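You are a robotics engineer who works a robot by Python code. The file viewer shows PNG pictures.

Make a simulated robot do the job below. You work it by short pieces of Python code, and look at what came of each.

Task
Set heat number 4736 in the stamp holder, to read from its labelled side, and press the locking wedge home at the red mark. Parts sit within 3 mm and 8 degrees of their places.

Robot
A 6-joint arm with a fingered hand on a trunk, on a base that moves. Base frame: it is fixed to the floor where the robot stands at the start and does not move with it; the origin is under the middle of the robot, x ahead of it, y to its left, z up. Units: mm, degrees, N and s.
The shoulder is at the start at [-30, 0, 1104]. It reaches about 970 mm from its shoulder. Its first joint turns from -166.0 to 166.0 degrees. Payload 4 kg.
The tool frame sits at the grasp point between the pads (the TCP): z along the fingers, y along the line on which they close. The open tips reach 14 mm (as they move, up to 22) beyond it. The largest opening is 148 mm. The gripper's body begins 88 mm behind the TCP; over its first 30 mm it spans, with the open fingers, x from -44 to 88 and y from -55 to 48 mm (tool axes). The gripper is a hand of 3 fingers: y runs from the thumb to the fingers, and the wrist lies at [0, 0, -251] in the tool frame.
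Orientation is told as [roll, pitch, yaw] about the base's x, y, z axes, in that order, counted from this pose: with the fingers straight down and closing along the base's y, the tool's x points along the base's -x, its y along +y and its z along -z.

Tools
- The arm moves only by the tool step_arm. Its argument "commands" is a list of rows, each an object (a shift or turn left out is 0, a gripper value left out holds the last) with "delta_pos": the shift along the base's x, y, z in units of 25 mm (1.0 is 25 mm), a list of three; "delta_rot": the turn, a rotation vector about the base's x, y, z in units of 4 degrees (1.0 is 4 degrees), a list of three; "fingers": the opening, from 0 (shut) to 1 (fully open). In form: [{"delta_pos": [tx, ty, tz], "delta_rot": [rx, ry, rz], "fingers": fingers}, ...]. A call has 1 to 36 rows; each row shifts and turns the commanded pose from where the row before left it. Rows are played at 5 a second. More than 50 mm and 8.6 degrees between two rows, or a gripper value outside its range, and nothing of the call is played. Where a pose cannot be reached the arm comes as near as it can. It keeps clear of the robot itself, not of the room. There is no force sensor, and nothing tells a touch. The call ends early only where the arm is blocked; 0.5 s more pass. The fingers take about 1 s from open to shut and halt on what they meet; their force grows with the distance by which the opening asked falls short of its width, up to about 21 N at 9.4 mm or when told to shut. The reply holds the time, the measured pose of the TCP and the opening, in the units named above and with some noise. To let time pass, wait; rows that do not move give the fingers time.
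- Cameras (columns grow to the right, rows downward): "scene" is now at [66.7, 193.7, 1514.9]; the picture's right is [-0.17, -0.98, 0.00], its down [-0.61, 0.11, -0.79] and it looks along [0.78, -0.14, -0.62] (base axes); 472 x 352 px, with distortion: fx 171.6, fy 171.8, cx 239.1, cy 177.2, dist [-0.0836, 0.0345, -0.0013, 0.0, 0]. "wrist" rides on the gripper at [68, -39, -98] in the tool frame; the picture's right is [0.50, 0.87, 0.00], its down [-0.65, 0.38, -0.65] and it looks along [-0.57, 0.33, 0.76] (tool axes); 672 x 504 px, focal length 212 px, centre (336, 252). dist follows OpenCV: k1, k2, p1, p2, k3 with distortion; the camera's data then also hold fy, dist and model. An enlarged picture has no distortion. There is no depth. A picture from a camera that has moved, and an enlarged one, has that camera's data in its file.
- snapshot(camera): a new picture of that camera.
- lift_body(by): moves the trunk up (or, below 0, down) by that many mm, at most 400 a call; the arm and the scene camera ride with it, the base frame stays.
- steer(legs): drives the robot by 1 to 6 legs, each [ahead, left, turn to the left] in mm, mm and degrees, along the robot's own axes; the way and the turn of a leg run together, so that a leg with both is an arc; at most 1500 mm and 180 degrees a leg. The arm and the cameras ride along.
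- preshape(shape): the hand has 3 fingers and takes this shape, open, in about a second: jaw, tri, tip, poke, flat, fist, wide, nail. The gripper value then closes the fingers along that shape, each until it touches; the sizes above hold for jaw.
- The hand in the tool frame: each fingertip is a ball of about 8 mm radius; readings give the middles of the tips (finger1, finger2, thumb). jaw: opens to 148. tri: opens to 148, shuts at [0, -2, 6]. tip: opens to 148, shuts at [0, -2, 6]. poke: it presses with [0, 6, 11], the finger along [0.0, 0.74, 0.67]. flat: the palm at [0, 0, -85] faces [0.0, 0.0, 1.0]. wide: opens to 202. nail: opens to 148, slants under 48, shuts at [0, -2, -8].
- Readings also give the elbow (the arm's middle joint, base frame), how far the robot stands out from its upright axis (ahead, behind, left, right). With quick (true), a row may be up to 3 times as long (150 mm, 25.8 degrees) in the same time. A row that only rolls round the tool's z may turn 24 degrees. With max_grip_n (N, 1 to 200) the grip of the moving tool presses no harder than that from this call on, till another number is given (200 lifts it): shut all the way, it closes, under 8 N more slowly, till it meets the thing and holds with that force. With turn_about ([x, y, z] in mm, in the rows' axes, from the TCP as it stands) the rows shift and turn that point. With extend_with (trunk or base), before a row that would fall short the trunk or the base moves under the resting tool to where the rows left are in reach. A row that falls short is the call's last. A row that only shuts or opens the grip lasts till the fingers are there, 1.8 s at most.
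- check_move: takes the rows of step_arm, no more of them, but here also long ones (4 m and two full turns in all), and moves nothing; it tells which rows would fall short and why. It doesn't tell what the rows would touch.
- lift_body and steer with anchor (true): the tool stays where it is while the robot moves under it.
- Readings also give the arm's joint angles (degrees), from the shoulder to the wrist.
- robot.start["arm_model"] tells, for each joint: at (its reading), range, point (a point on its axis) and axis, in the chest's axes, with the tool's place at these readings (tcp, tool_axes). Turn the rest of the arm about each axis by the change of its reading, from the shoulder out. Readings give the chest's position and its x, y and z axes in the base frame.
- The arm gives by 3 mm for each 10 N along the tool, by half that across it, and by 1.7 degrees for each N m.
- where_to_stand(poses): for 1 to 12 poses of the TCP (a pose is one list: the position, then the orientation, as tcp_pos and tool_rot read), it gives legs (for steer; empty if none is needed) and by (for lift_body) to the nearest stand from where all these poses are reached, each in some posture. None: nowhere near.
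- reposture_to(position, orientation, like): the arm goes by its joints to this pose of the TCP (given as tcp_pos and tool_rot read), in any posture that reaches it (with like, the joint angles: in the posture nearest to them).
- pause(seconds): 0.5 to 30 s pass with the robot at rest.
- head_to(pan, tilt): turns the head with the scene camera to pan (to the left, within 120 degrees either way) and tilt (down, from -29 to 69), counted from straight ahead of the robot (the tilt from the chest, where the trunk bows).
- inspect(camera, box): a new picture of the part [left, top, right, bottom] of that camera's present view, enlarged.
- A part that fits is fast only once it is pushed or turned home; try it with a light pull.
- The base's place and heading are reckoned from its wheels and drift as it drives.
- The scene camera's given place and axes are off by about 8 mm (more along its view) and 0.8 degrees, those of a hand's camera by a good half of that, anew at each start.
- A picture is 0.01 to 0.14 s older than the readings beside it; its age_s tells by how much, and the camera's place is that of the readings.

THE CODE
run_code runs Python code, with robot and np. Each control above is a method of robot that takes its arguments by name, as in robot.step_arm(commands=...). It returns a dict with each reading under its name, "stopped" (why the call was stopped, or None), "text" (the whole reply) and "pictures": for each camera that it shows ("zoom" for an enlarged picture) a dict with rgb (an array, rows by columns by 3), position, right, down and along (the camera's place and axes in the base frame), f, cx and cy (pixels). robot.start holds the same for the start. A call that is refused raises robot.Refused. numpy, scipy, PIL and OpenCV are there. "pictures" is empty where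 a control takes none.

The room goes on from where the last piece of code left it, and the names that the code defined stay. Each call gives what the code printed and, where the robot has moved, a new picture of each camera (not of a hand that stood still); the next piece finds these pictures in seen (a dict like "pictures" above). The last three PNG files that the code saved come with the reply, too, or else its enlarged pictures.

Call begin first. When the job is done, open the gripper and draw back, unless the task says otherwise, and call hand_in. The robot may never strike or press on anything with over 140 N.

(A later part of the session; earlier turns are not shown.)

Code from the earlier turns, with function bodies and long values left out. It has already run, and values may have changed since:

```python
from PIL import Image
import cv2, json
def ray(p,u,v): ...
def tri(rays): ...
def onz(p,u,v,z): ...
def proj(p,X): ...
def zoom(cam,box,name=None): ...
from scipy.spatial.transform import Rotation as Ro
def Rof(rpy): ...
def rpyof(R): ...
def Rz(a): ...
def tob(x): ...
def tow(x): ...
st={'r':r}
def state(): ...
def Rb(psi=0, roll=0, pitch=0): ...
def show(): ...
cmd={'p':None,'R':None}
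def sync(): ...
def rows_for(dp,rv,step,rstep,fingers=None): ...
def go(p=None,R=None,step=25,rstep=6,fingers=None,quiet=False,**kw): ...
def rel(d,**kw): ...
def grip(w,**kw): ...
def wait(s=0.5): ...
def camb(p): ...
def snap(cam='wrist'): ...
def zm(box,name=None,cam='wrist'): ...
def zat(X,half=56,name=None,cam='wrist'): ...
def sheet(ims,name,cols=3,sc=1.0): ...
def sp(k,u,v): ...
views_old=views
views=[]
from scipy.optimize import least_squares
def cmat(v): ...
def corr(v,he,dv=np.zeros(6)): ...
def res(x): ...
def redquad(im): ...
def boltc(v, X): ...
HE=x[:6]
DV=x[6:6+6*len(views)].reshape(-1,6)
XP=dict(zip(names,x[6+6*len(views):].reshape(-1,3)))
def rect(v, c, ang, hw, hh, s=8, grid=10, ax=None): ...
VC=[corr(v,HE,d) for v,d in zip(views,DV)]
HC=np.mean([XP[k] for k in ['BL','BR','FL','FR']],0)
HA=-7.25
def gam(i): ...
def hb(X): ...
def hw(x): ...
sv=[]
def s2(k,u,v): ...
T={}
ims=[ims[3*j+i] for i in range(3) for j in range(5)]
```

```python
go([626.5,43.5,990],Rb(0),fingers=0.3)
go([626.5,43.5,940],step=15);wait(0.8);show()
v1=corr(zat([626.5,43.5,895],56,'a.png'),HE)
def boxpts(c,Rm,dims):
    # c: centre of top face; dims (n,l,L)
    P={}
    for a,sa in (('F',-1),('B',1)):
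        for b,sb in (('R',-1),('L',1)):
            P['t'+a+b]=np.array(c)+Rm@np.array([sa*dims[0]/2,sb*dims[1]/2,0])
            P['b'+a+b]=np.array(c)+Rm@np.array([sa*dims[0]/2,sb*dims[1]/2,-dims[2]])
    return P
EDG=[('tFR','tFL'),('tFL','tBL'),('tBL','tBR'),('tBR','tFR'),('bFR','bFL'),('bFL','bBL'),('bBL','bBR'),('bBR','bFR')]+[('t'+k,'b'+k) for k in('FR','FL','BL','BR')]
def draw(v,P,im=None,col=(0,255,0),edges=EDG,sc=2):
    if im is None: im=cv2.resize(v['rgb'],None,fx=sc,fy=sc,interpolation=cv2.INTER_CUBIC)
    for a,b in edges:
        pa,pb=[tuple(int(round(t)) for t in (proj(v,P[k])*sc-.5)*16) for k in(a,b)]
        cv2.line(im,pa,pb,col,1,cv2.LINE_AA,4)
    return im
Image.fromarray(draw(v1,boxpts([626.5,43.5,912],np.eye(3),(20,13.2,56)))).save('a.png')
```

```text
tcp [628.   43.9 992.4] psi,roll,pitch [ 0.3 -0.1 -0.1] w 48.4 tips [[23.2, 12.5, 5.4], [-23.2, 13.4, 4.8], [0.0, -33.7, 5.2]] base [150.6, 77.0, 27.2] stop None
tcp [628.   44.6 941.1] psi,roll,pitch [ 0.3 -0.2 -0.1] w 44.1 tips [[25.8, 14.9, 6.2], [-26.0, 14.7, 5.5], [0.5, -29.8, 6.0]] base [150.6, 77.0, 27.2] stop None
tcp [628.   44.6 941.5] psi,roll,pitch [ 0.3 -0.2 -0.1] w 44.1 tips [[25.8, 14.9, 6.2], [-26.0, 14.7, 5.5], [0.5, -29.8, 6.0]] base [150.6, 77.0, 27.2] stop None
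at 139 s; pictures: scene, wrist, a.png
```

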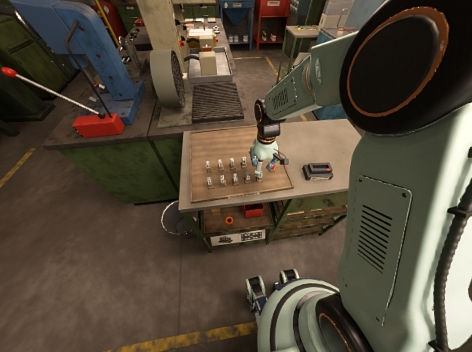

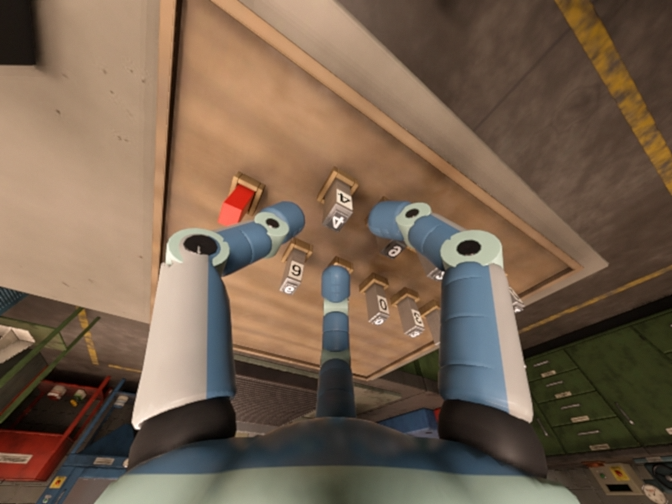

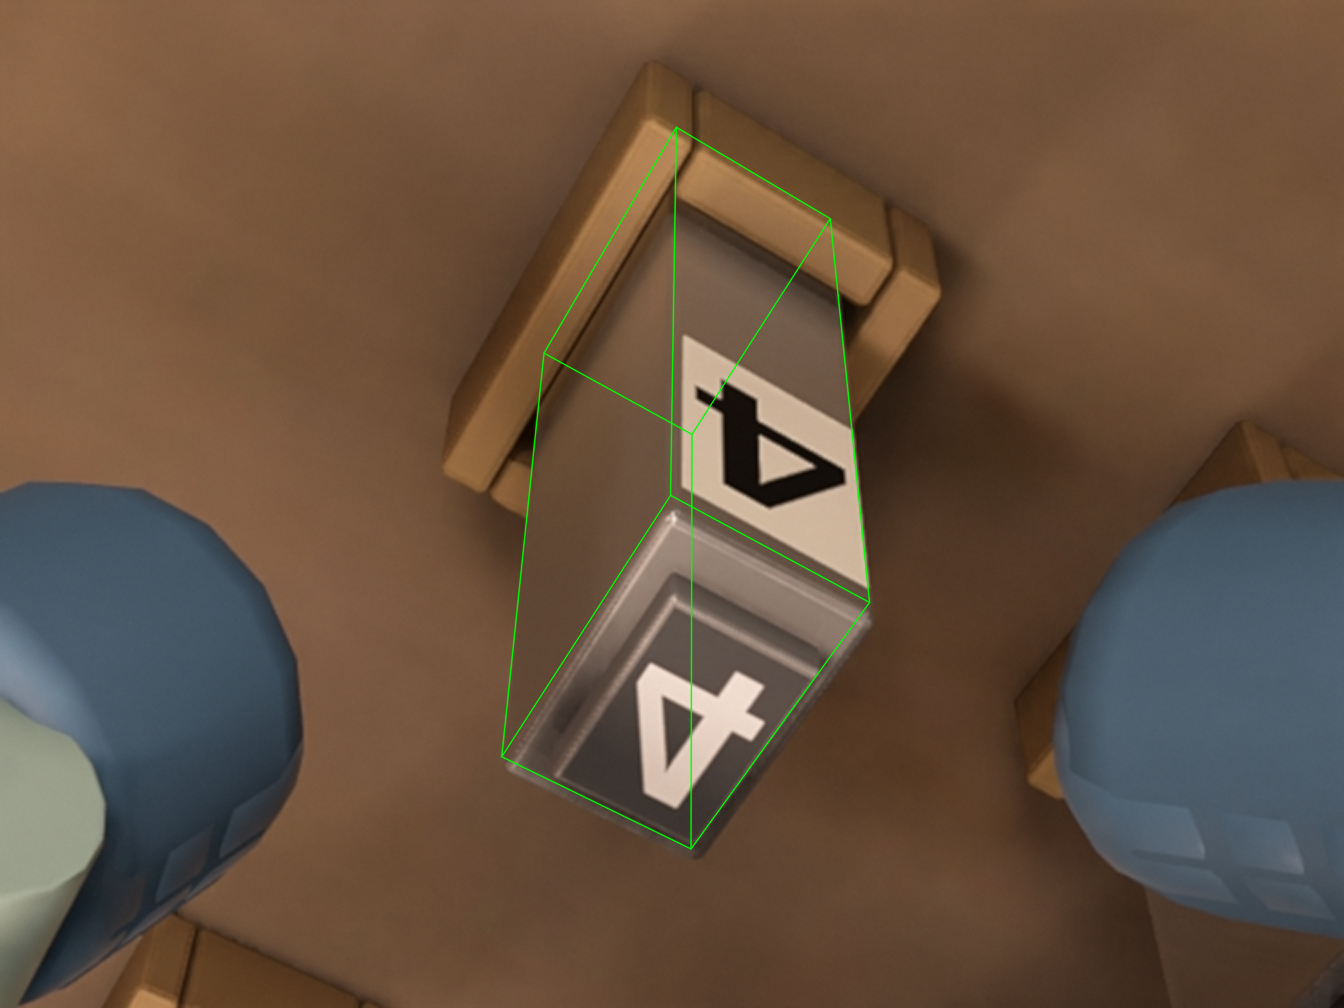

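```python
cv4=[v1]
for psi,z in [(-60,945),(-120,945),(-180,945),(45,945),(0,945)]:
    go([625.5,42.5,z],Rb(psi),rstep=8);wait(0.8)
    cv4.append(corr(zat([626.5,43.5,900],56),HE))
for z in (913.5,):
    sheet([gam(rect(v,[626.5,43.5,z],0,14,14,18,5)) for v in cv4],'a.png',3)
```

```text
tcp [625.8  43.7 949. ] psi,roll,pitch [-60.2  -0.3   0.2] w 44.1 tips [[25.8, 14.9, 6.2], [-26.0, 14.7, 5.5], [0.5, -29.8, 6.0]] base [150.6, 77.0, 27.2] stop None
tcp [625.3  43.8 949. ] psi,roll,pitch [-120.    -0.3    0.1] w 44.1 tips [[25.8, 14.9, 6.2], [-26.0, 14.7, 5.5], [0.5, -29.8, 6.0]] base [150.6, 77.0, 27.2] stop None
tcp [625.8  43.3 947.4] psi,roll,pitch [-179.9   -0.     0.3] w 44.1 tips [[25.8, 14.9, 6.2], [-26.0, 14.7, 5.5], [0.5, -29.8, 6.0]] base [150.6, 77.0, 27.2] stop None
tcp [623.9  41.3 947.2] psi,roll,pitch [101.    1.1  -0.1] w 44.1 tips [[25.8, 14.9, 6.2], [-26.0, 14.7, 5.5], [0.5, -29.8, 6.0]] base [150.6, 77.0, 27.2] stop None
tcp [625.2  39.1 948.1] psi,roll,pitch [100.1   1.7   0. ] w 44.1 tips [[25.8, 14.9, 6.2], [-26.0, 14.7, 5.5], [0.5, -29.8, 6.0]] base [150.6, 77.0, 27.2] stop None
at 151 s; pictures: scene, wrist, a.png
```

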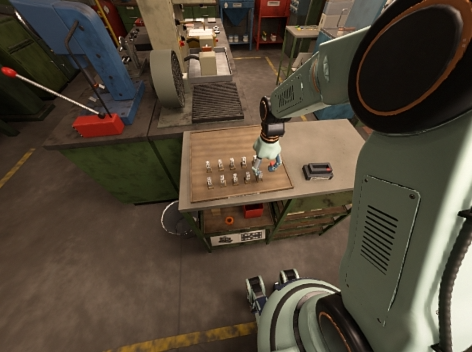

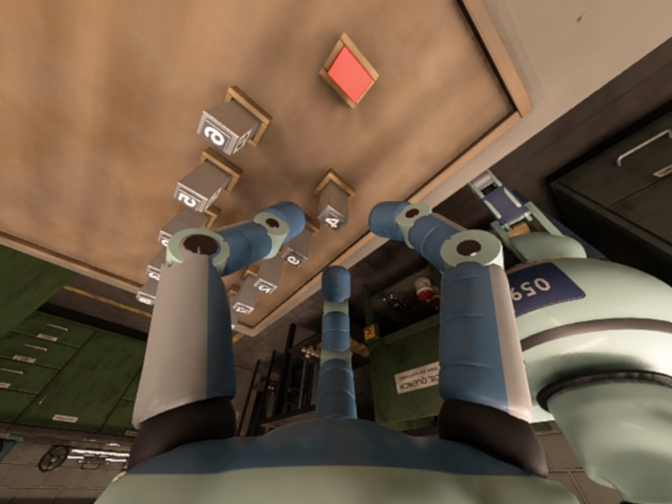

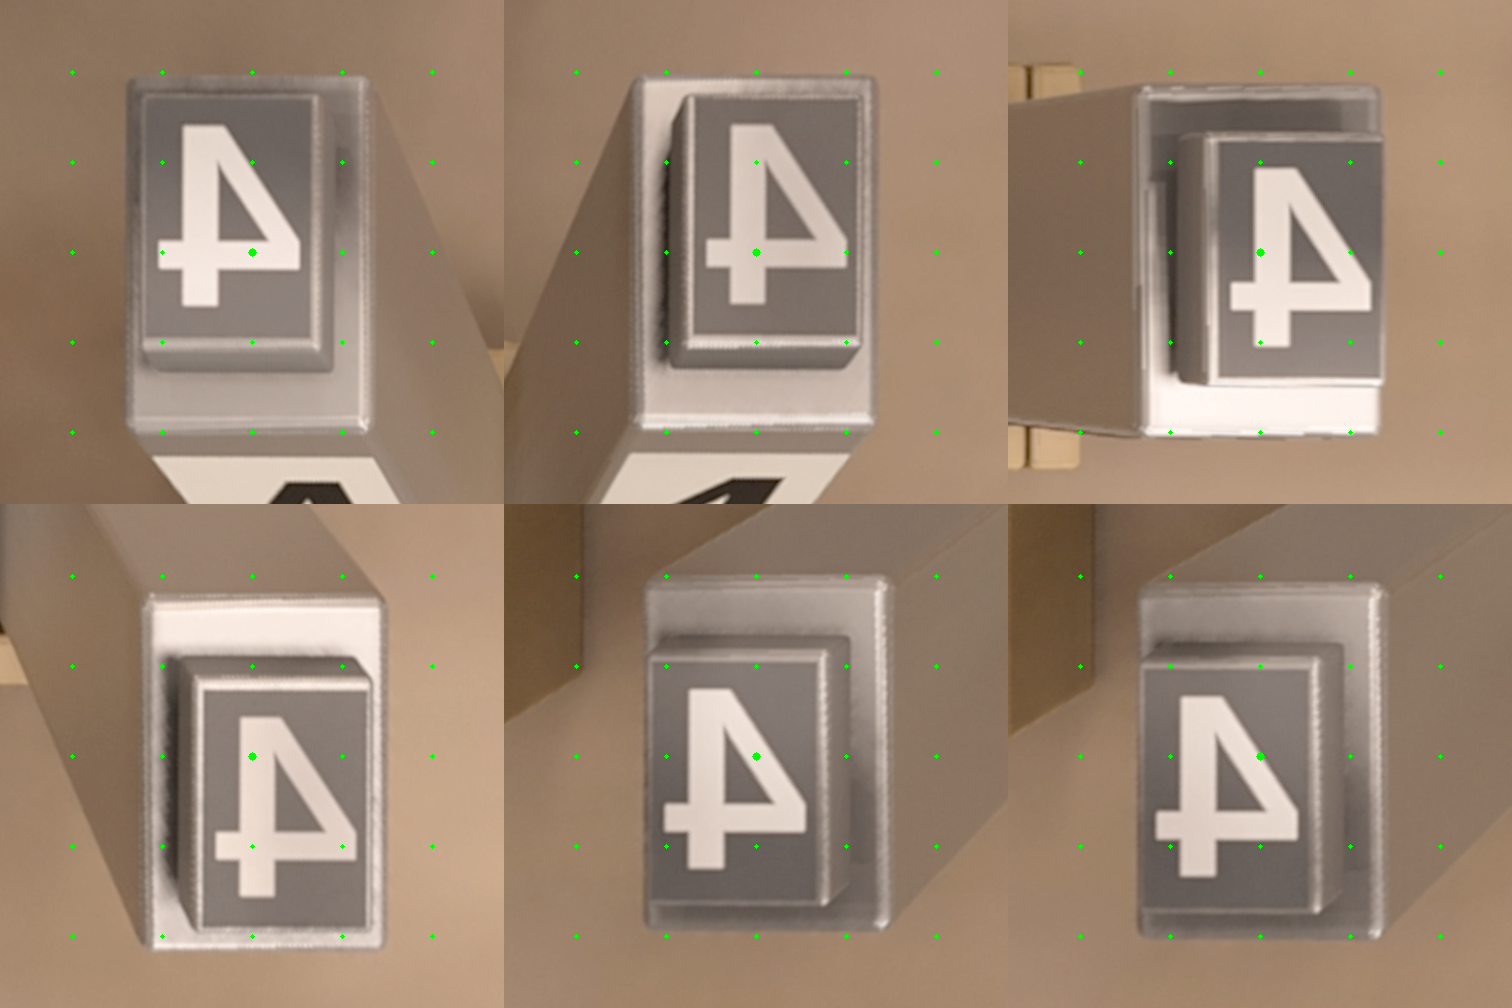

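```python
print(st['r']['text'])
r=robot.step_arm(commands=[{'delta_pos':[0,0,1.0]}]);st['r']=r;print(r['text']);show()
```

```text
clock: 151.4
tcp_pos: [541.4, 314.9, 948.1]
tool_rot: [-0.3, -1.7, 126.7]
grip_width: 44.1
shape: jaw
fingertips: [[25.8, 14.9, 6.2], [-26.0, 14.7, 5.5], [0.5, -29.8, 6.0]]
joint angles: [-3.1, 19.9, 0.0, 106.1, 1.6, 45.0, 172.3]
elbow: [309.2, 171.2, 1417.1]
trunk travel left (down, up): [-255.0, 62.0]
robot x, y, heading: [150.6, 77.0, 27.2]
stands out: [527.0, 290.0, 345.0, 260.0]
chest position: [98.5, 51.9, 1108.5]
chest axes: [[0.8793, 0.4519, -0.1504], [-0.457, 0.8894, 0.0], [0.1338, 0.0687, 0.9886]]
head pan, tilt: [-9.9, 55.1]
clock: 152.0
tcp_pos: [540.3, 315.3, 973.6]
tool_rot: [-0.4, -1.7, 126.7]
grip_width: 44.1
shape: jaw
fingertips: [[25.8, 14.9, 6.2], [-26.0, 14.7, 5.5], [0.5, -29.8, 6.0]]
joint angles: [-3.1, 17.4, 0.0, 105.1, 1.5, 48.5, 172.5]
elbow: [297.4, 162.7, 1420.9]
joints allow a turn about the tool's z of: [0.0, -340.0]
trunk travel left (down, up): [-255.0, 62.0]
robot x, y, heading: [150.6, 77.0, 27.2]
stands out: [526.0, 290.0, 345.0, 260.0]
chest position: [98.5, 51.8, 1108.5]
chest axes: [[0.8793, 0.4519, -0.1504], [-0.4571, 0.8894, 0.0], [0.1338, 0.0687, 0.9886]]
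head pan, tilt: [-9.9, 55.1]
tcp [624.3  40.  973.6] psi,roll,pitch [100.1   1.7  -0.1] w 44.1 tips [[25.8, 14.9, 6.2], [-26.0, 14.7, 5.5], [0.5, -29.8, 6.0]] base [150.6, 77.0, 27.2] stop None
at 152 s; pictures: scene, wrist
```

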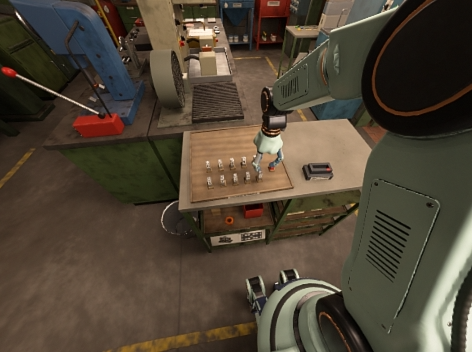

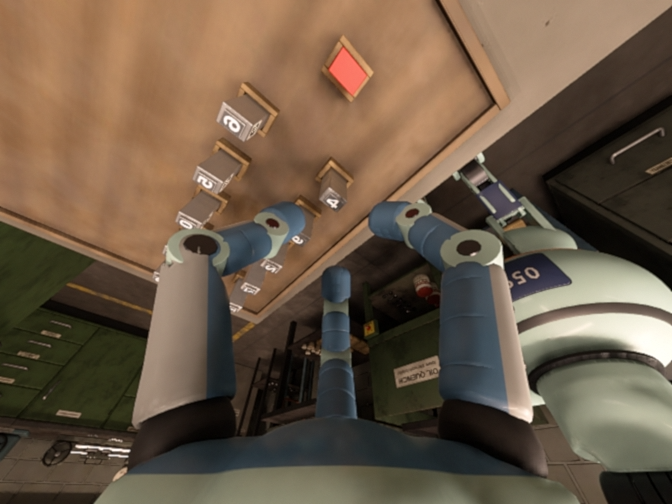

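```python
sync()
_go=go
log=[]
def go(p=None,R=None,**kw):
    r=_go(p,R,**kw)
    pm,Rm=state();e=pm-cmd['p'];er=Ro.from_matrix(Rm@cmd['R'].T).as_rotvec(degrees=True)
    if np.linalg.norm(e)>8 or np.linalg.norm(er)>4:
        print('MISMATCH',e,er,r['text']);sync();raise RuntimeError('fell short')
    return r
go([626,43,975],Rb(180),rstep=8)
go([626,43,975],Rb(-90),rstep=8)
go([626,43,975],Rb(0),rstep=8)
def err():
    pm,Rm=state();return np.concatenate([pm-cmd['p'],Ro.from_matrix(Rm@cmd['R'].T).as_rotvec(degrees=True)])
E=[];E2=[]
CT=np.array([68,-39,-98.])
for z in [968,962,956,950,945,940]:
    go([626,43,z],quiet=True);wait(0.6);E.append(err())
    s=snap();E2.append(s['position']-cmd['R']@CT-cmd['p'])
print(np.array(E).round(2),np.mean(E,0));print(np.array(E2).round(2),np.mean(E2,0))
```

```text
tcp [626.3  43.  974.2] psi,roll,pitch [180.    0.1  -0.1] w 44.1 tips [[25.8, 14.9, 6.2], [-26.0, 14.7, 5.5], [0.5, -29.8, 6.0]] base [150.6, 77.0, 27.2] stop None
tcp [626.5  41.1 972.8] psi,roll,pitch [-89.5   0.2  -0.3] w 44.1 tips [[25.8, 14.9, 6.2], [-26.0, 14.7, 5.5], [0.5, -29.8, 6.0]] base [150.6, 77.0, 27.2] stop None
tcp [625.9  43.7 973. ] psi,roll,pitch [ 0.2 -0.   0.2] w 44.1 tips [[25.8, 14.9, 6.2], [-26.0, 14.7, 5.5], [0.5, -29.8, 6.0]] base [150.6, 77.0, 27.2] stop None
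[[ 0.53  1.03 -0.9  -0.    0.2   0.  ]
 [ 0.3   0.13 -1.2  -0.    0.2   0.  ]
 [ 0.98  0.58 -1.5  -0.    0.2   0.  ]
 [-0.05 -0.58 -1.1  -0.    0.2   0.  ]
 [ 1.78  0.4  -2.   -0.    0.2   0.  ]
 [-0.1   0.45 -1.2  -0.    0.2   0.  ]] [ 0.573  0.333 -1.317 -0.     0.2    0.   ]
[[ 0.84 -1.12 -1.6 ]
 [-0.32 -0.99 -2.9 ]
 [ 1.02  0.13 -1.9 ]
 [ 1.87 -0.63 -1.1 ]
 [ 1.33 -0.81 -1.6 ]
 [-0.41 -1.39 -1.8 ]] [ 0.721 -0.8   -1.817]
at 167 s; pictures: scene, wrist
```

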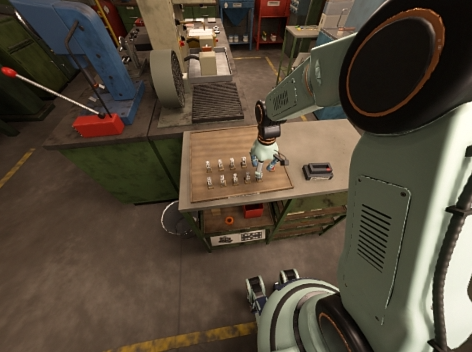

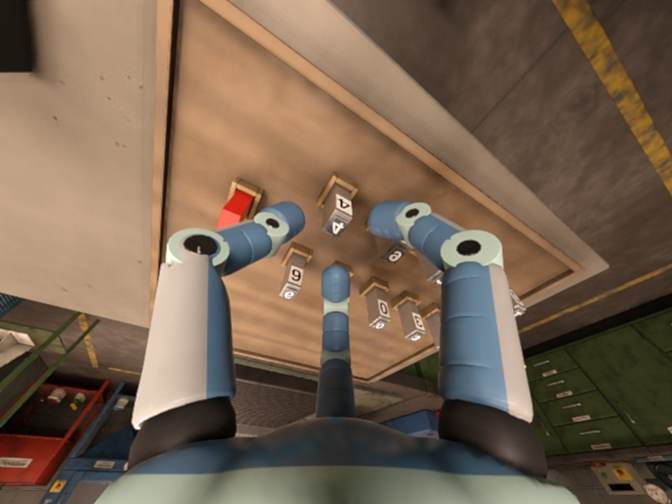

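```python
cmd['p']=cmd['p']+np.array([0.65,-0.2,-1.55]);cmd['R']=Ro.from_rotvec([0,0.2,0],degrees=True).as_matrix()@cmd['R']
allv=views+views_old
CT=np.mean([v['R'].T@(v['position']-v['tcp']) for v in allv],0)
CR=Ro.from_matrix([v['R'].T@cmat(v) for v in allv]).mean().as_matrix();print(CT,CR)
def cmdcam(v):
    q=dict(v);q['position']=cmd['p']+cmd['R']@CT;q['right'],q['down'],q['along']=(cmd['R']@CR).T
    q=corr(q,HE);q['cp']=cmd['p'].copy();q['cR']=cmd['R'].copy();return q
def look(box=(266,150,406,290),name=None):
    return cmdcam(zm(box,name))
S4=np.array([626.2,43.2,913.2]);DS=(19.8,13.4,57)
go([S4[0],S4[1]-4,935],Rb(0),fingers=0.27)
go([S4[0],S4[1]-4,910],step=6);wait(0.6)
ims=[]
def ov(v,c,Rm=np.eye(3),d=DS,sc=1): return draw(v,boxpts(c,Rm,d),sc=sc)
v=look();ims.append(ov(v,S4));print(v['rgb'].shape)
grip(0.2,max_grip_n=6);v=look();ims.append(ov(v,S4))
grip(0.0,max_grip_n=6);wait(1);show();v=look();ims.append(ov(v,S4))
sheet(ims,'a.png',3)
```

```text
[ 68.116 -39.033 -98.064] [[ 0.5   -0.655 -0.566]
 [ 0.866  0.379  0.327]
 [ 0.    -0.654  0.757]]
tcp [625.1  38.7 934.8] psi,roll,pitch [0.  0.  0.2] w 40.1 tips [[21.2, 12.5, 3.7], [-20.8, 12.2, 3.9], [-0.3, -25.2, 4.9]] base [150.6, 77.0, 27.2] stop None
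tcp [626.4  39.8 909.9] psi,roll,pitch [0.  0.  0.2] w 40.1 tips [[24.3, 13.7, 5.9], [-23.8, 14.4, 5.3], [1.3, -28.1, 5.7]] base [150.6, 77.0, 27.2] stop None
(504, 672, 3)
tcp [626.2  39.8 910. ] psi,roll,pitch [0.  0.  0.2] w 29.9 tips [[17.6, 8.3, 3.7], [-15.6, 7.5, 4.2], [0.5, -18.1, 3.3]] base [150.6, 77.0, 27.2] stop None
tcp [626.2  39.7 910.1] psi,roll,pitch [0.  0.  0.2] w 11.7 tips [[15.8, 8.8, 5.2], [-16.0, 8.5, 4.5], [-0.6, -4.0, 4.8]] base [150.6, 77.0, 27.2] stop None
tcp [626.2  39.7 910.1] psi,roll,pitch [0.  0.  0.2] w 11.8 tips [[15.8, 8.8, 5.2], [-15.9, 8.2, 5.3], [-0.2, -3.6, 3.7]] base [150.6, 77.0, 27.2] stop None
at 173 s; pictures: scene, wrist
```

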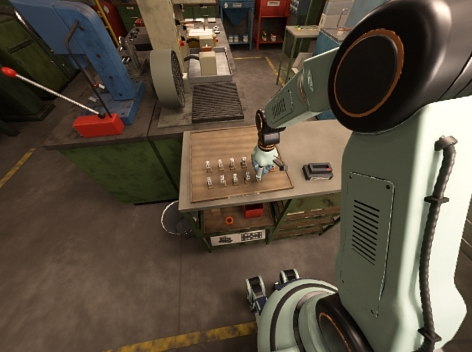

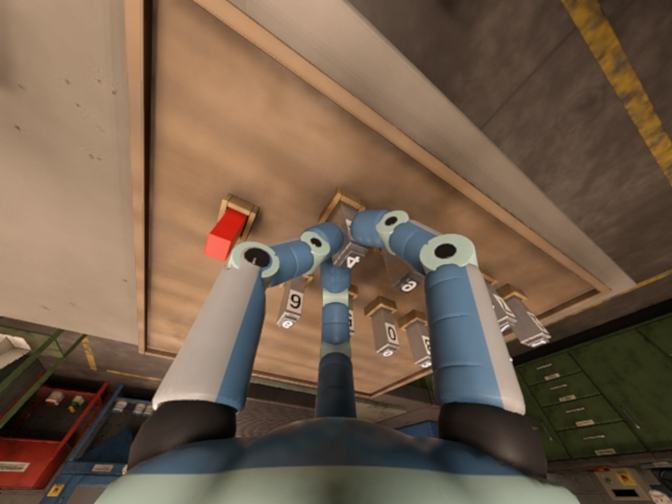

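View /workdir/runs/start0/a.png

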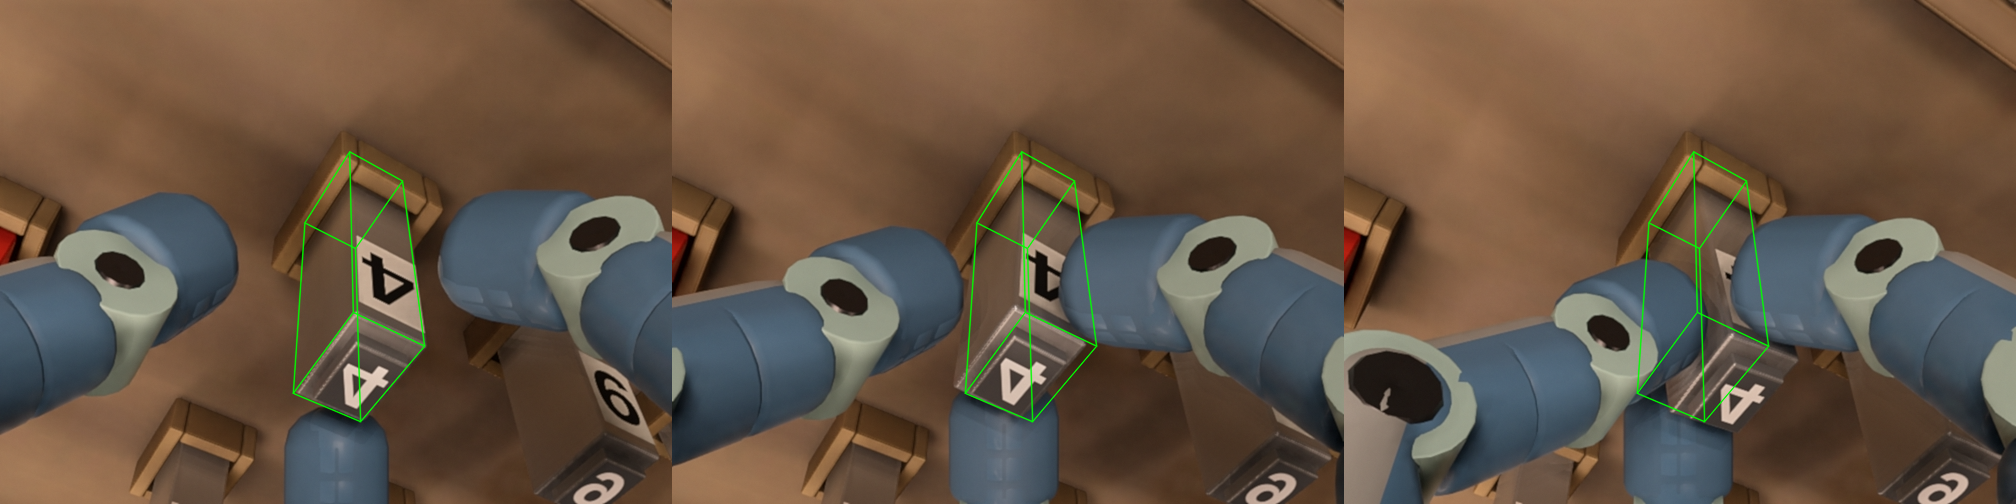

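```python
print('top FR now',onz(v,389,334,913.2),'model',onz(v,353,313,913.2))
grip(0.27);wait(0.5)
ims=[]
v=look();ims.append(ov(v,S4))
go([S4[0],S4[1]-8.5,910],step=4);wait(0.5)
v=look();ims.append(ov(v,S4))
grip(0.0,max_grip_n=10);wait(1);show();v=look();ims.append(ov(v,S4))
sheet(ims,'a.png',2)
```

```text
top FR now [617.093  43.593 913.2  ] model [616.423  36.519 913.2  ]
tcp [626.2  39.8 910.1] psi,roll,pitch [0.  0.  0.2] w 39.9 tips [[25.2, 14.3, 5.9], [-24.3, 14.0, 5.8], [-0.8, -28.1, 6.0]] base [150.6, 77.0, 27.2] stop None
tcp [626.   35.4 909.4] psi,roll,pitch [0.  0.  0.2] w 39.8 tips [[25.2, 14.3, 5.9], [-24.3, 14.0, 5.8], [-0.8, -28.1, 6.0]] base [150.6, 77.0, 27.2] stop None
tcp [626.   35.7 909.3] psi,roll,pitch [0.  0.  0.2] w 11.7 tips [[14.3, 7.3, 4.3], [-16.0, 8.6, 5.3], [-0.1, -4.2, 4.3]] base [150.6, 77.0, 27.2] stop None
tcp [626.   35.7 909.4] psi,roll,pitch [0.  0.  0.2] w 11.7 tips [[14.3, 7.3, 4.3], [-16.0, 8.6, 5.3], [-0.1, -4.2, 4.3]] base [150.6, 77.0, 27.2] stop None
at 180 s; pictures: scene, wrist, a.png
```

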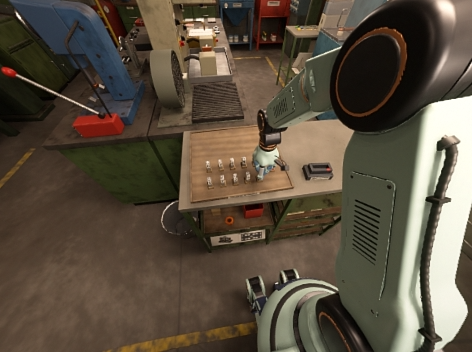

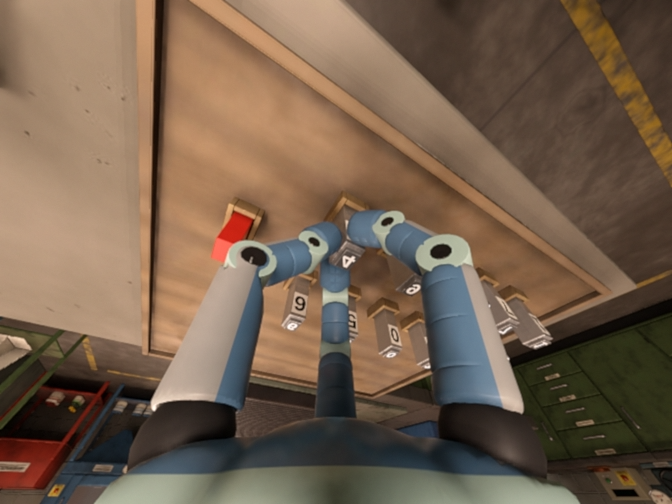

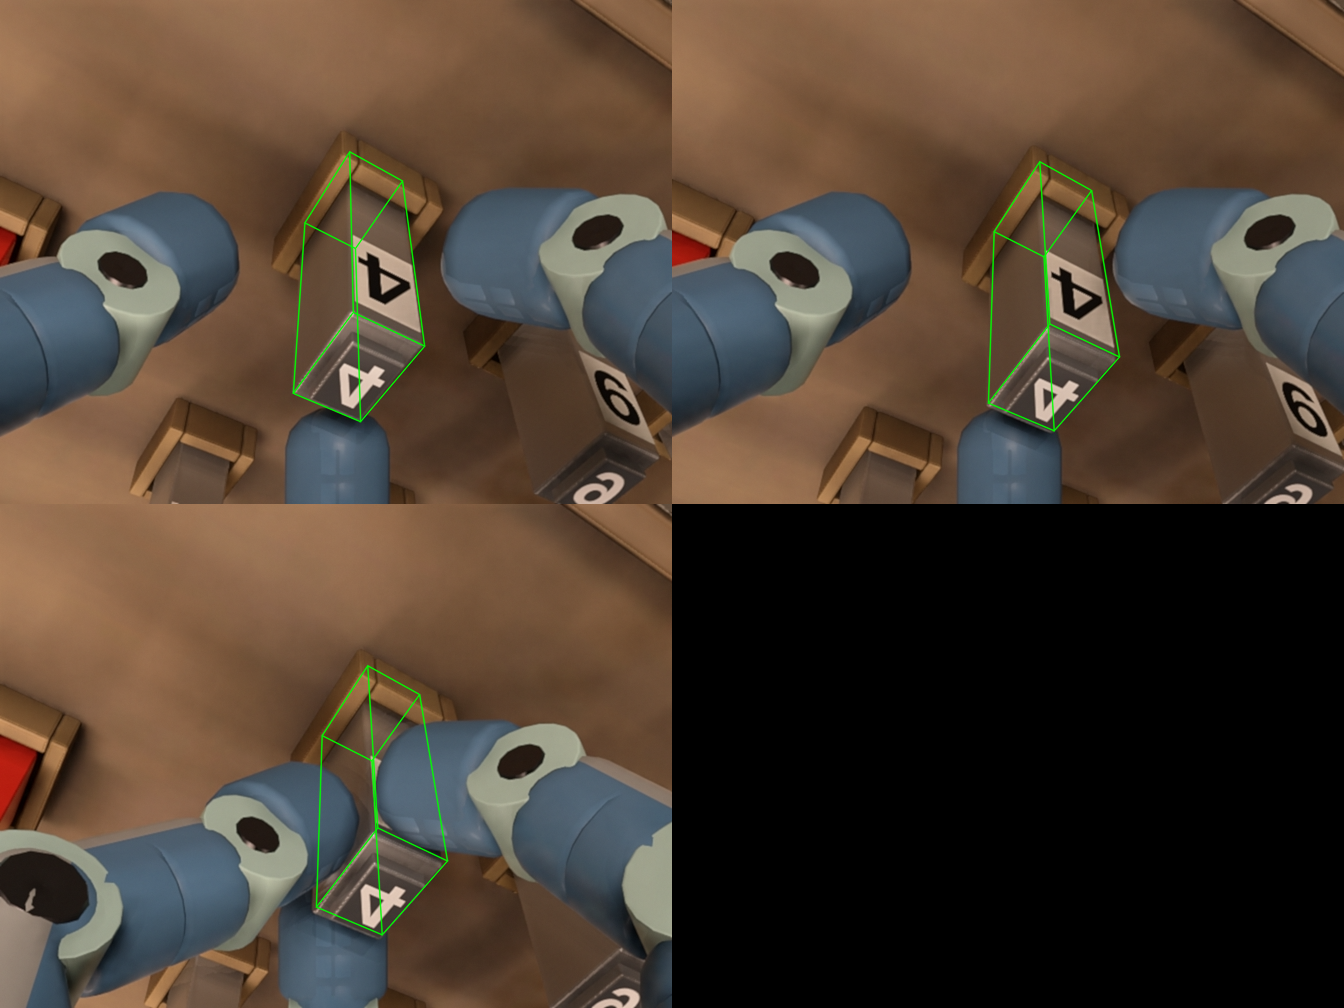

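```python
OFF=S4-cmd['p'];print(OFF)
ims=[]
rel([0,0,8],step=4);wait(0.5);v=look((286,170,398,280));ims.append(ov(v,cmd['p']+OFF))
rel([0,0,22],step=6);wait(0.5);v=look((286,170,398,280));ims.append(ov(v,cmd['p']+OFF));ims.append(v['rgb'])
s=zat(cmd['p']+[0,0,-20],28,cam='scene') ;ims.append(cv2.resize(s['rgb'],None,fx=1.4,fy=1.4))
print(v['rgb'].shape)
sheet(ims,'a.png',2,1.2)
```

```text
[0.  8.5 3.2]
tcp [626.2  35.4 918.4] psi,roll,pitch [0.  0.  0.2] w 11.5 tips [[14.3, 7.3, 4.3], [-16.0, 8.6, 5.3], [-0.1, -4.2, 4.3]] base [150.6, 77.0, 27.2] stop None
tcp [625.9  34.6 940.3] psi,roll,pitch [0.  0.  0.2] w 11.5 tips [[14.3, 7.3, 4.3], [-16.0, 8.6, 5.3], [-0.1, -4.2, 4.3]] base [150.6, 77.0, 27.2] stop None
(504, 672, 3)
at 183 s; pictures: scene, wrist, a.png
```

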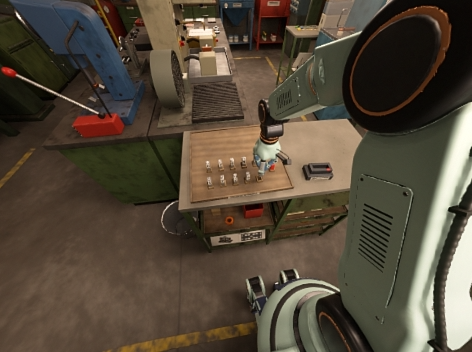

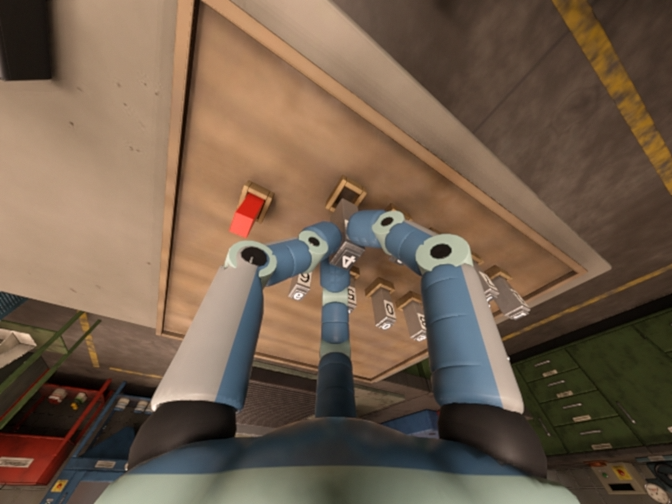

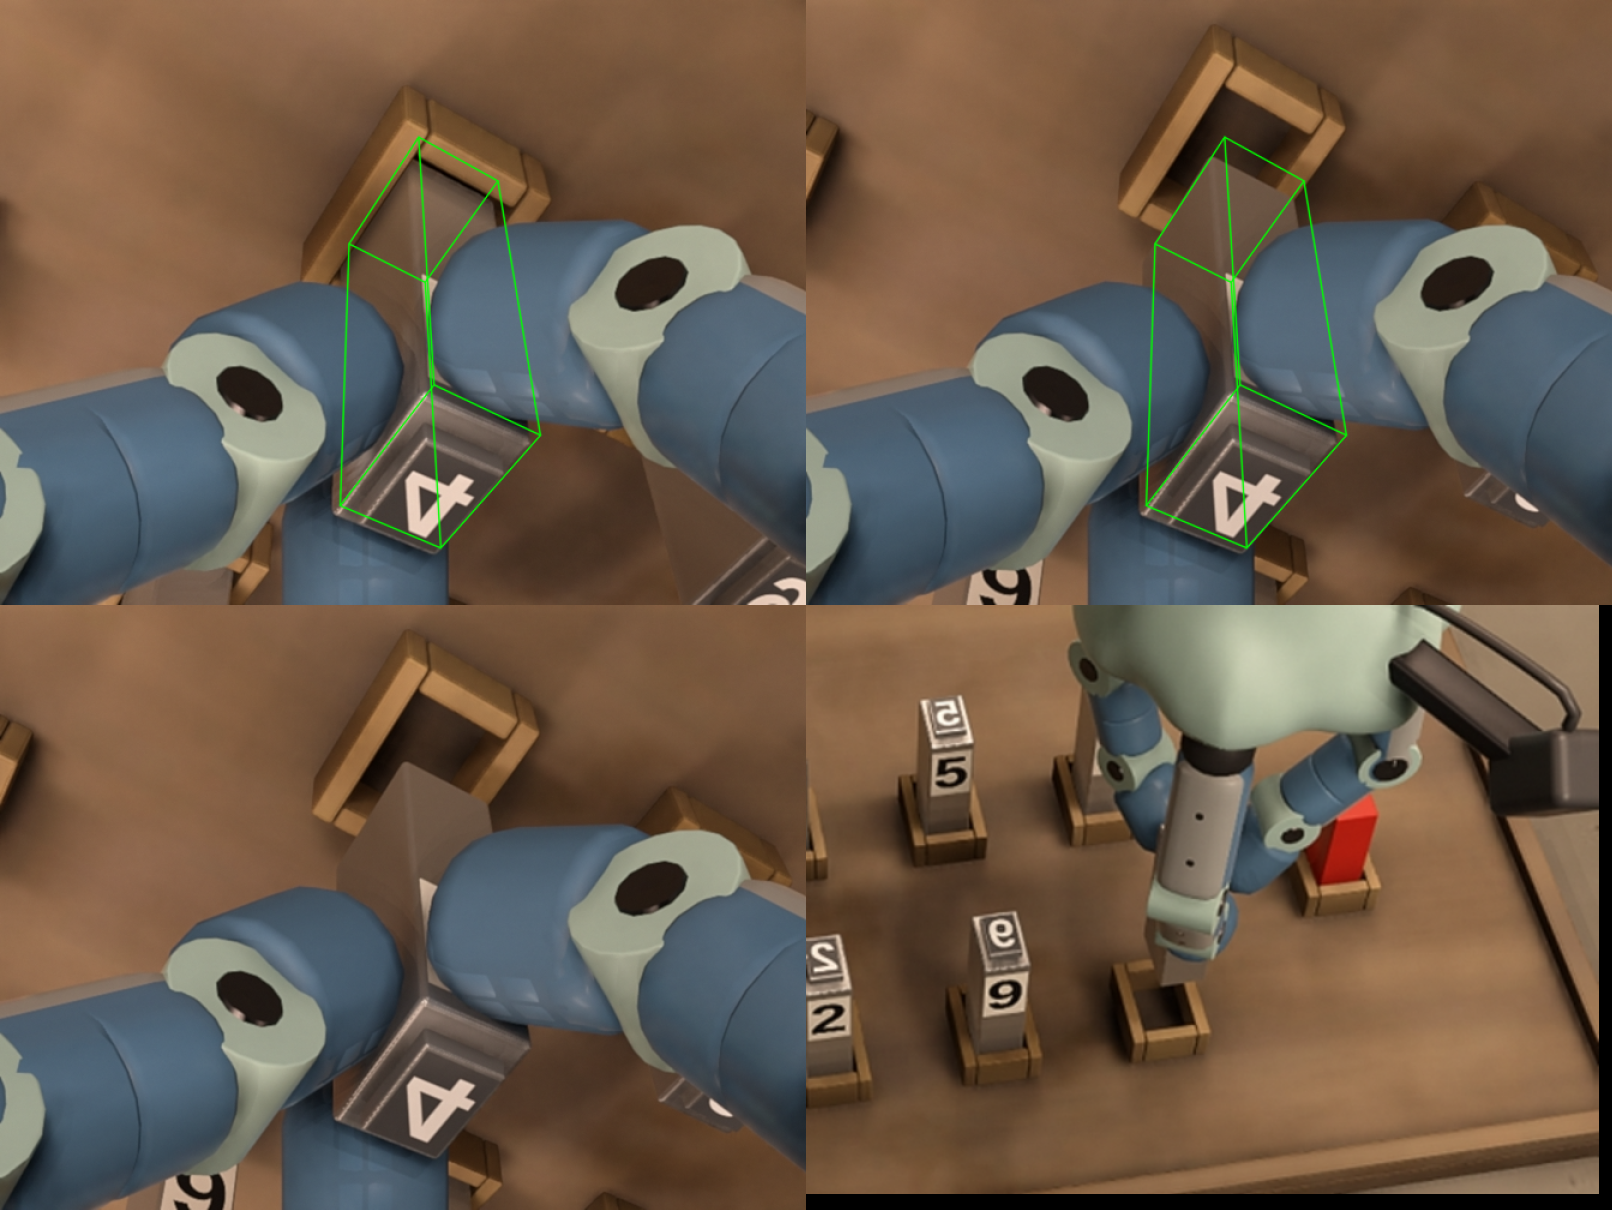

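```python
vh=v
sheet([gam(x['rgb']) for x in cv4[:4]],'a.png',2,1.2)
```

```text
at 183 s; pictures: a.png
```

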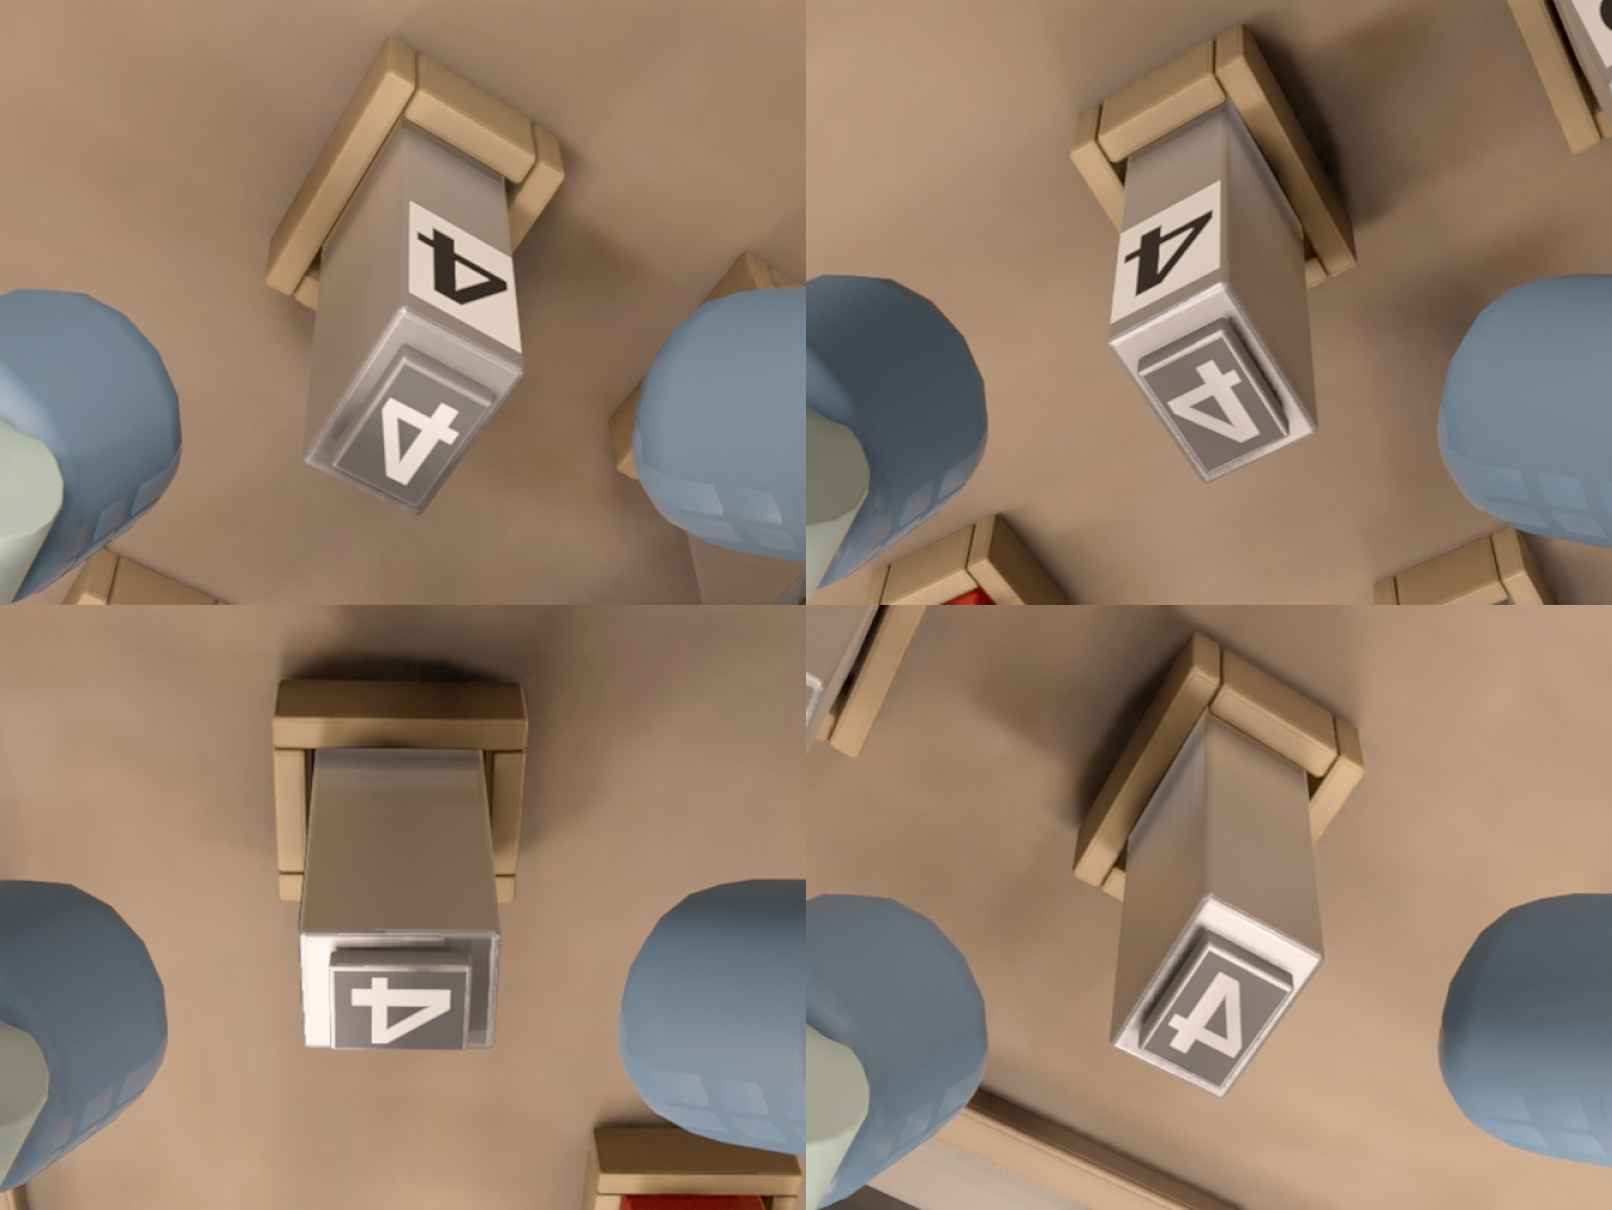

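```python
def s3(k,u,v): return ray(cv4[k],(u-(k%2)*806+.5)/1.2,(v-(k//2)*605+.5)/1.2)
print('FL bot',tri([s3(0,556,138),s3(1,1242,23),s3(2,280,681)]),tri([s3(1,1242,23),s3(2,280,681)]))
print('BL bot',tri([s3(2,523,684),s3(3,1197,632)]))
print('FR bot',tri([s3(0,391,36),s3(1,1078,117)]))
print('tFL',tri([s3(0,523,371),s3(1,1225,285),s3(2,301,933),s3(3,1113,1044)]))
print('tBL',tri([s3(0,418,515),s3(1,1317,431),s3(2,499,935),s3(3,1209,896)]))
print('tFR',tri([s3(0,403,309),s3(1,1110,341),s3(2,305,1046),s3(3,1222,1096)]))
print('tBR',tri([s3(0,304,461),s3(1,1207,483),s3(2,494,1048),s3(3,1323,957)]))
def fitbox(v,pts,c0,R0_,dims,free=(),sig=(1,1,.5,2,2,2)):
    def f(x):
        d=np.array(dims,float)
        for i,k in enumerate(free): d[k]+=x[6+i]
        P=boxpts(c0+x[:3],Ro.from_rotvec(x[3:6],degrees=True).as_matrix()@R0_,d)
        return np.concatenate([(proj(v,P[k])-np.array(p))/1.0 for k,p in pts.items()]+[x[:6]/np.array(sig),x[6:]/5])
    s=least_squares(f,np.zeros(6+len(free)));x=s.x
    print('fit dpos',x[:3].round(2),'rot',x[3:6].round(2),'dims',x[6:].round(2),'rms',np.sqrt(np.mean(s.fun[:2*len(pts)]**2)).round(2))
    return c0+x[:3],Ro.from_rotvec(x[3:6],degrees=True).as_matrix()@R0_
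pts={k:((u+.5)/1.2,(w-605+.5)/1.2) for k,(u,w) in dict(bFR=(405,761),bFL=(489,803),bBR=(338,868),tFR=(425,999),tFL=(531,1043),tBR=(335,1120),tBL=(436,1158)).items()}
for L in (51,53,55): fitbox(vh,pts,cmd['p']+OFF,np.eye(3),(19.8,13.4,L))
fitbox(vh,pts,cmd['p']+OFF,np.eye(3),(19.8,13.4,53),free=(0,1,2))
```

```text
FL bot (array([611.78 ,  55.169, 862.096]), [0.1, 0.2, 0.2]) (array([611.693,  55.422, 862.827]), [0.1, 0.1])
BL bot (array([640.683,  54.724, 862.241]), [0.5, 0.5])
FR bot (array([611.732,  32.118, 861.924]), [0.2, 0.2])
tFL (array([616.507,  49.996, 914.307]), [0.2, 0.4, 0.4, 0.7])
tBL (array([635.649,  49.99 , 914.271]), [0.1, 0.4, 0.3, 0.7])
tFR (array([616.54 ,  37.072, 914.147]), [0.0, 0.4, 0.2, 0.5])
tBR (array([635.764,  37.043, 914.284]), [0.1, 0.3, 0.3, 0.5])
fit dpos [ 1.02 -0.21  0.26] rot [-1.58  0.66  1.3 ] dims [] rms 0.8
fit dpos [ 1.24 -0.07  0.01] rot [-0.94 -0.27  1.17] dims [] rms 0.73
fit dpos [ 1.42  0.06 -0.21] rot [-0.34 -1.13  1.04] dims [] rms 1.0
fit dpos [ 1.1  -0.16  0.18] rot [-1.15  0.04  1.21] dims [-0.01 -0.07 -0.72] rms 0.7
at 183 s; pictures: none, as the robot has not moved
```

```python
DS=(19.8,13.4,52)
c,Rm=fitbox(vh,pts,cmd['p']+np.array([0,8.5,4.1]),np.eye(3),DS,sig=(1,1,.3,2,2,2))
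held={}
def sethold(c,Rm,dims):
    held['c']=cmd['R'].T@(c-cmd['p']);held['R']=cmd['R'].T@Rm;held['d']=dims
def heldpose(): return cmd['p']+cmd['R']@held['c'],cmd['R']@held['R']
sethold(c,Rm,DS)
def place(l,h,n=0,**kw):
    # bring the held part's bottom centre to holder coords (n,l) at h above the holder's top, upright
    Rs=Rz(HA);top=hw([n,l,h+held['d'][2]])
    R=Rs@held['R'].T
    return go(top-R@held['c'],R,**kw)
HC0=HC.copy()
RED=np.mean([hb(XP[k]) for k in('r00','r01','r10','r11')],0);print(RED)
def holderpts():
    P={}
    for a,sa in(('F',-1),('B',1)):
        for b,sb in(('R',-1),('L',1)):
            P['t'+a+b]=hw([sa*10.65,sb*35.9-0.15,0]);P['b'+a+b]=hw([sa*21.2,sb*46.6-0.15,0])
    return P
def redfix(v):
    q=redquad(v['rgb'])
    if len(q)!=4: print('red not clear');return None
    P=np.array([onz(v,*x,HC[2]+RED[2]) for x in q]);d=hb(P.mean(0))-RED
    print('holder seen off by (n,l)',d[:2].round(2),'red size',np.ptp([hb(p) for p in P],axis=0)[:2].round(2));return d
def both(v,sc=2):
    im=draw(v,holderpts(),col=(0,255,255),edges=EDG[:8],sc=sc)
    return draw(v,boxpts(*heldpose(),held['d']),im,sc=sc)
go([cmd['p'][0],cmd['p'][1],995],step=15)
place(22,45,step=20)
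place(22,15,step=10);wait(0.7)
v=look((246,130,406,290));redfix(v)
Image.fromarray(both(v)).save('a.png')
```

```text
fit dpos [ 0.76 -0.4  -0.23] rot [-1.15  0.06  1.25] dims [] rms 0.79
[-16.396 -28.84    0.269]
tcp [625.9  35.4 996.9] psi,roll,pitch [-0.   0.   0.1] w 12.1 tips [[15.1, 6.5, 5.1], [-16.0, 8.6, 5.3], [-0.1, -6.3, 3.9]] base [150.6, 77.0, 27.2] stop None
tcp [ 617.8 -211.3  998.3] psi,roll,pitch [-8.3  1.  -0. ] w 11.7 tips [[14.7, 5.7, 4.2], [-16.3, 7.1, 4.9], [0.1, -6.0, 5.1]] base [150.6, 77.0, 27.2] stop None
tcp [ 618.7 -211.2  969.3] psi,roll,pitch [-8.4  1.  -0. ] w 11.9 tips [[14.4, 7.1, 3.3], [-17.1, 6.8, 5.6], [0.1, -6.0, 5.1]] base [150.6, 77.0, 27.2] stop None
holder seen off by (n,l) [0.19 0.77] red size [ 8.11 13.01]
at 189 s; pictures: scene, wrist, a.png
```

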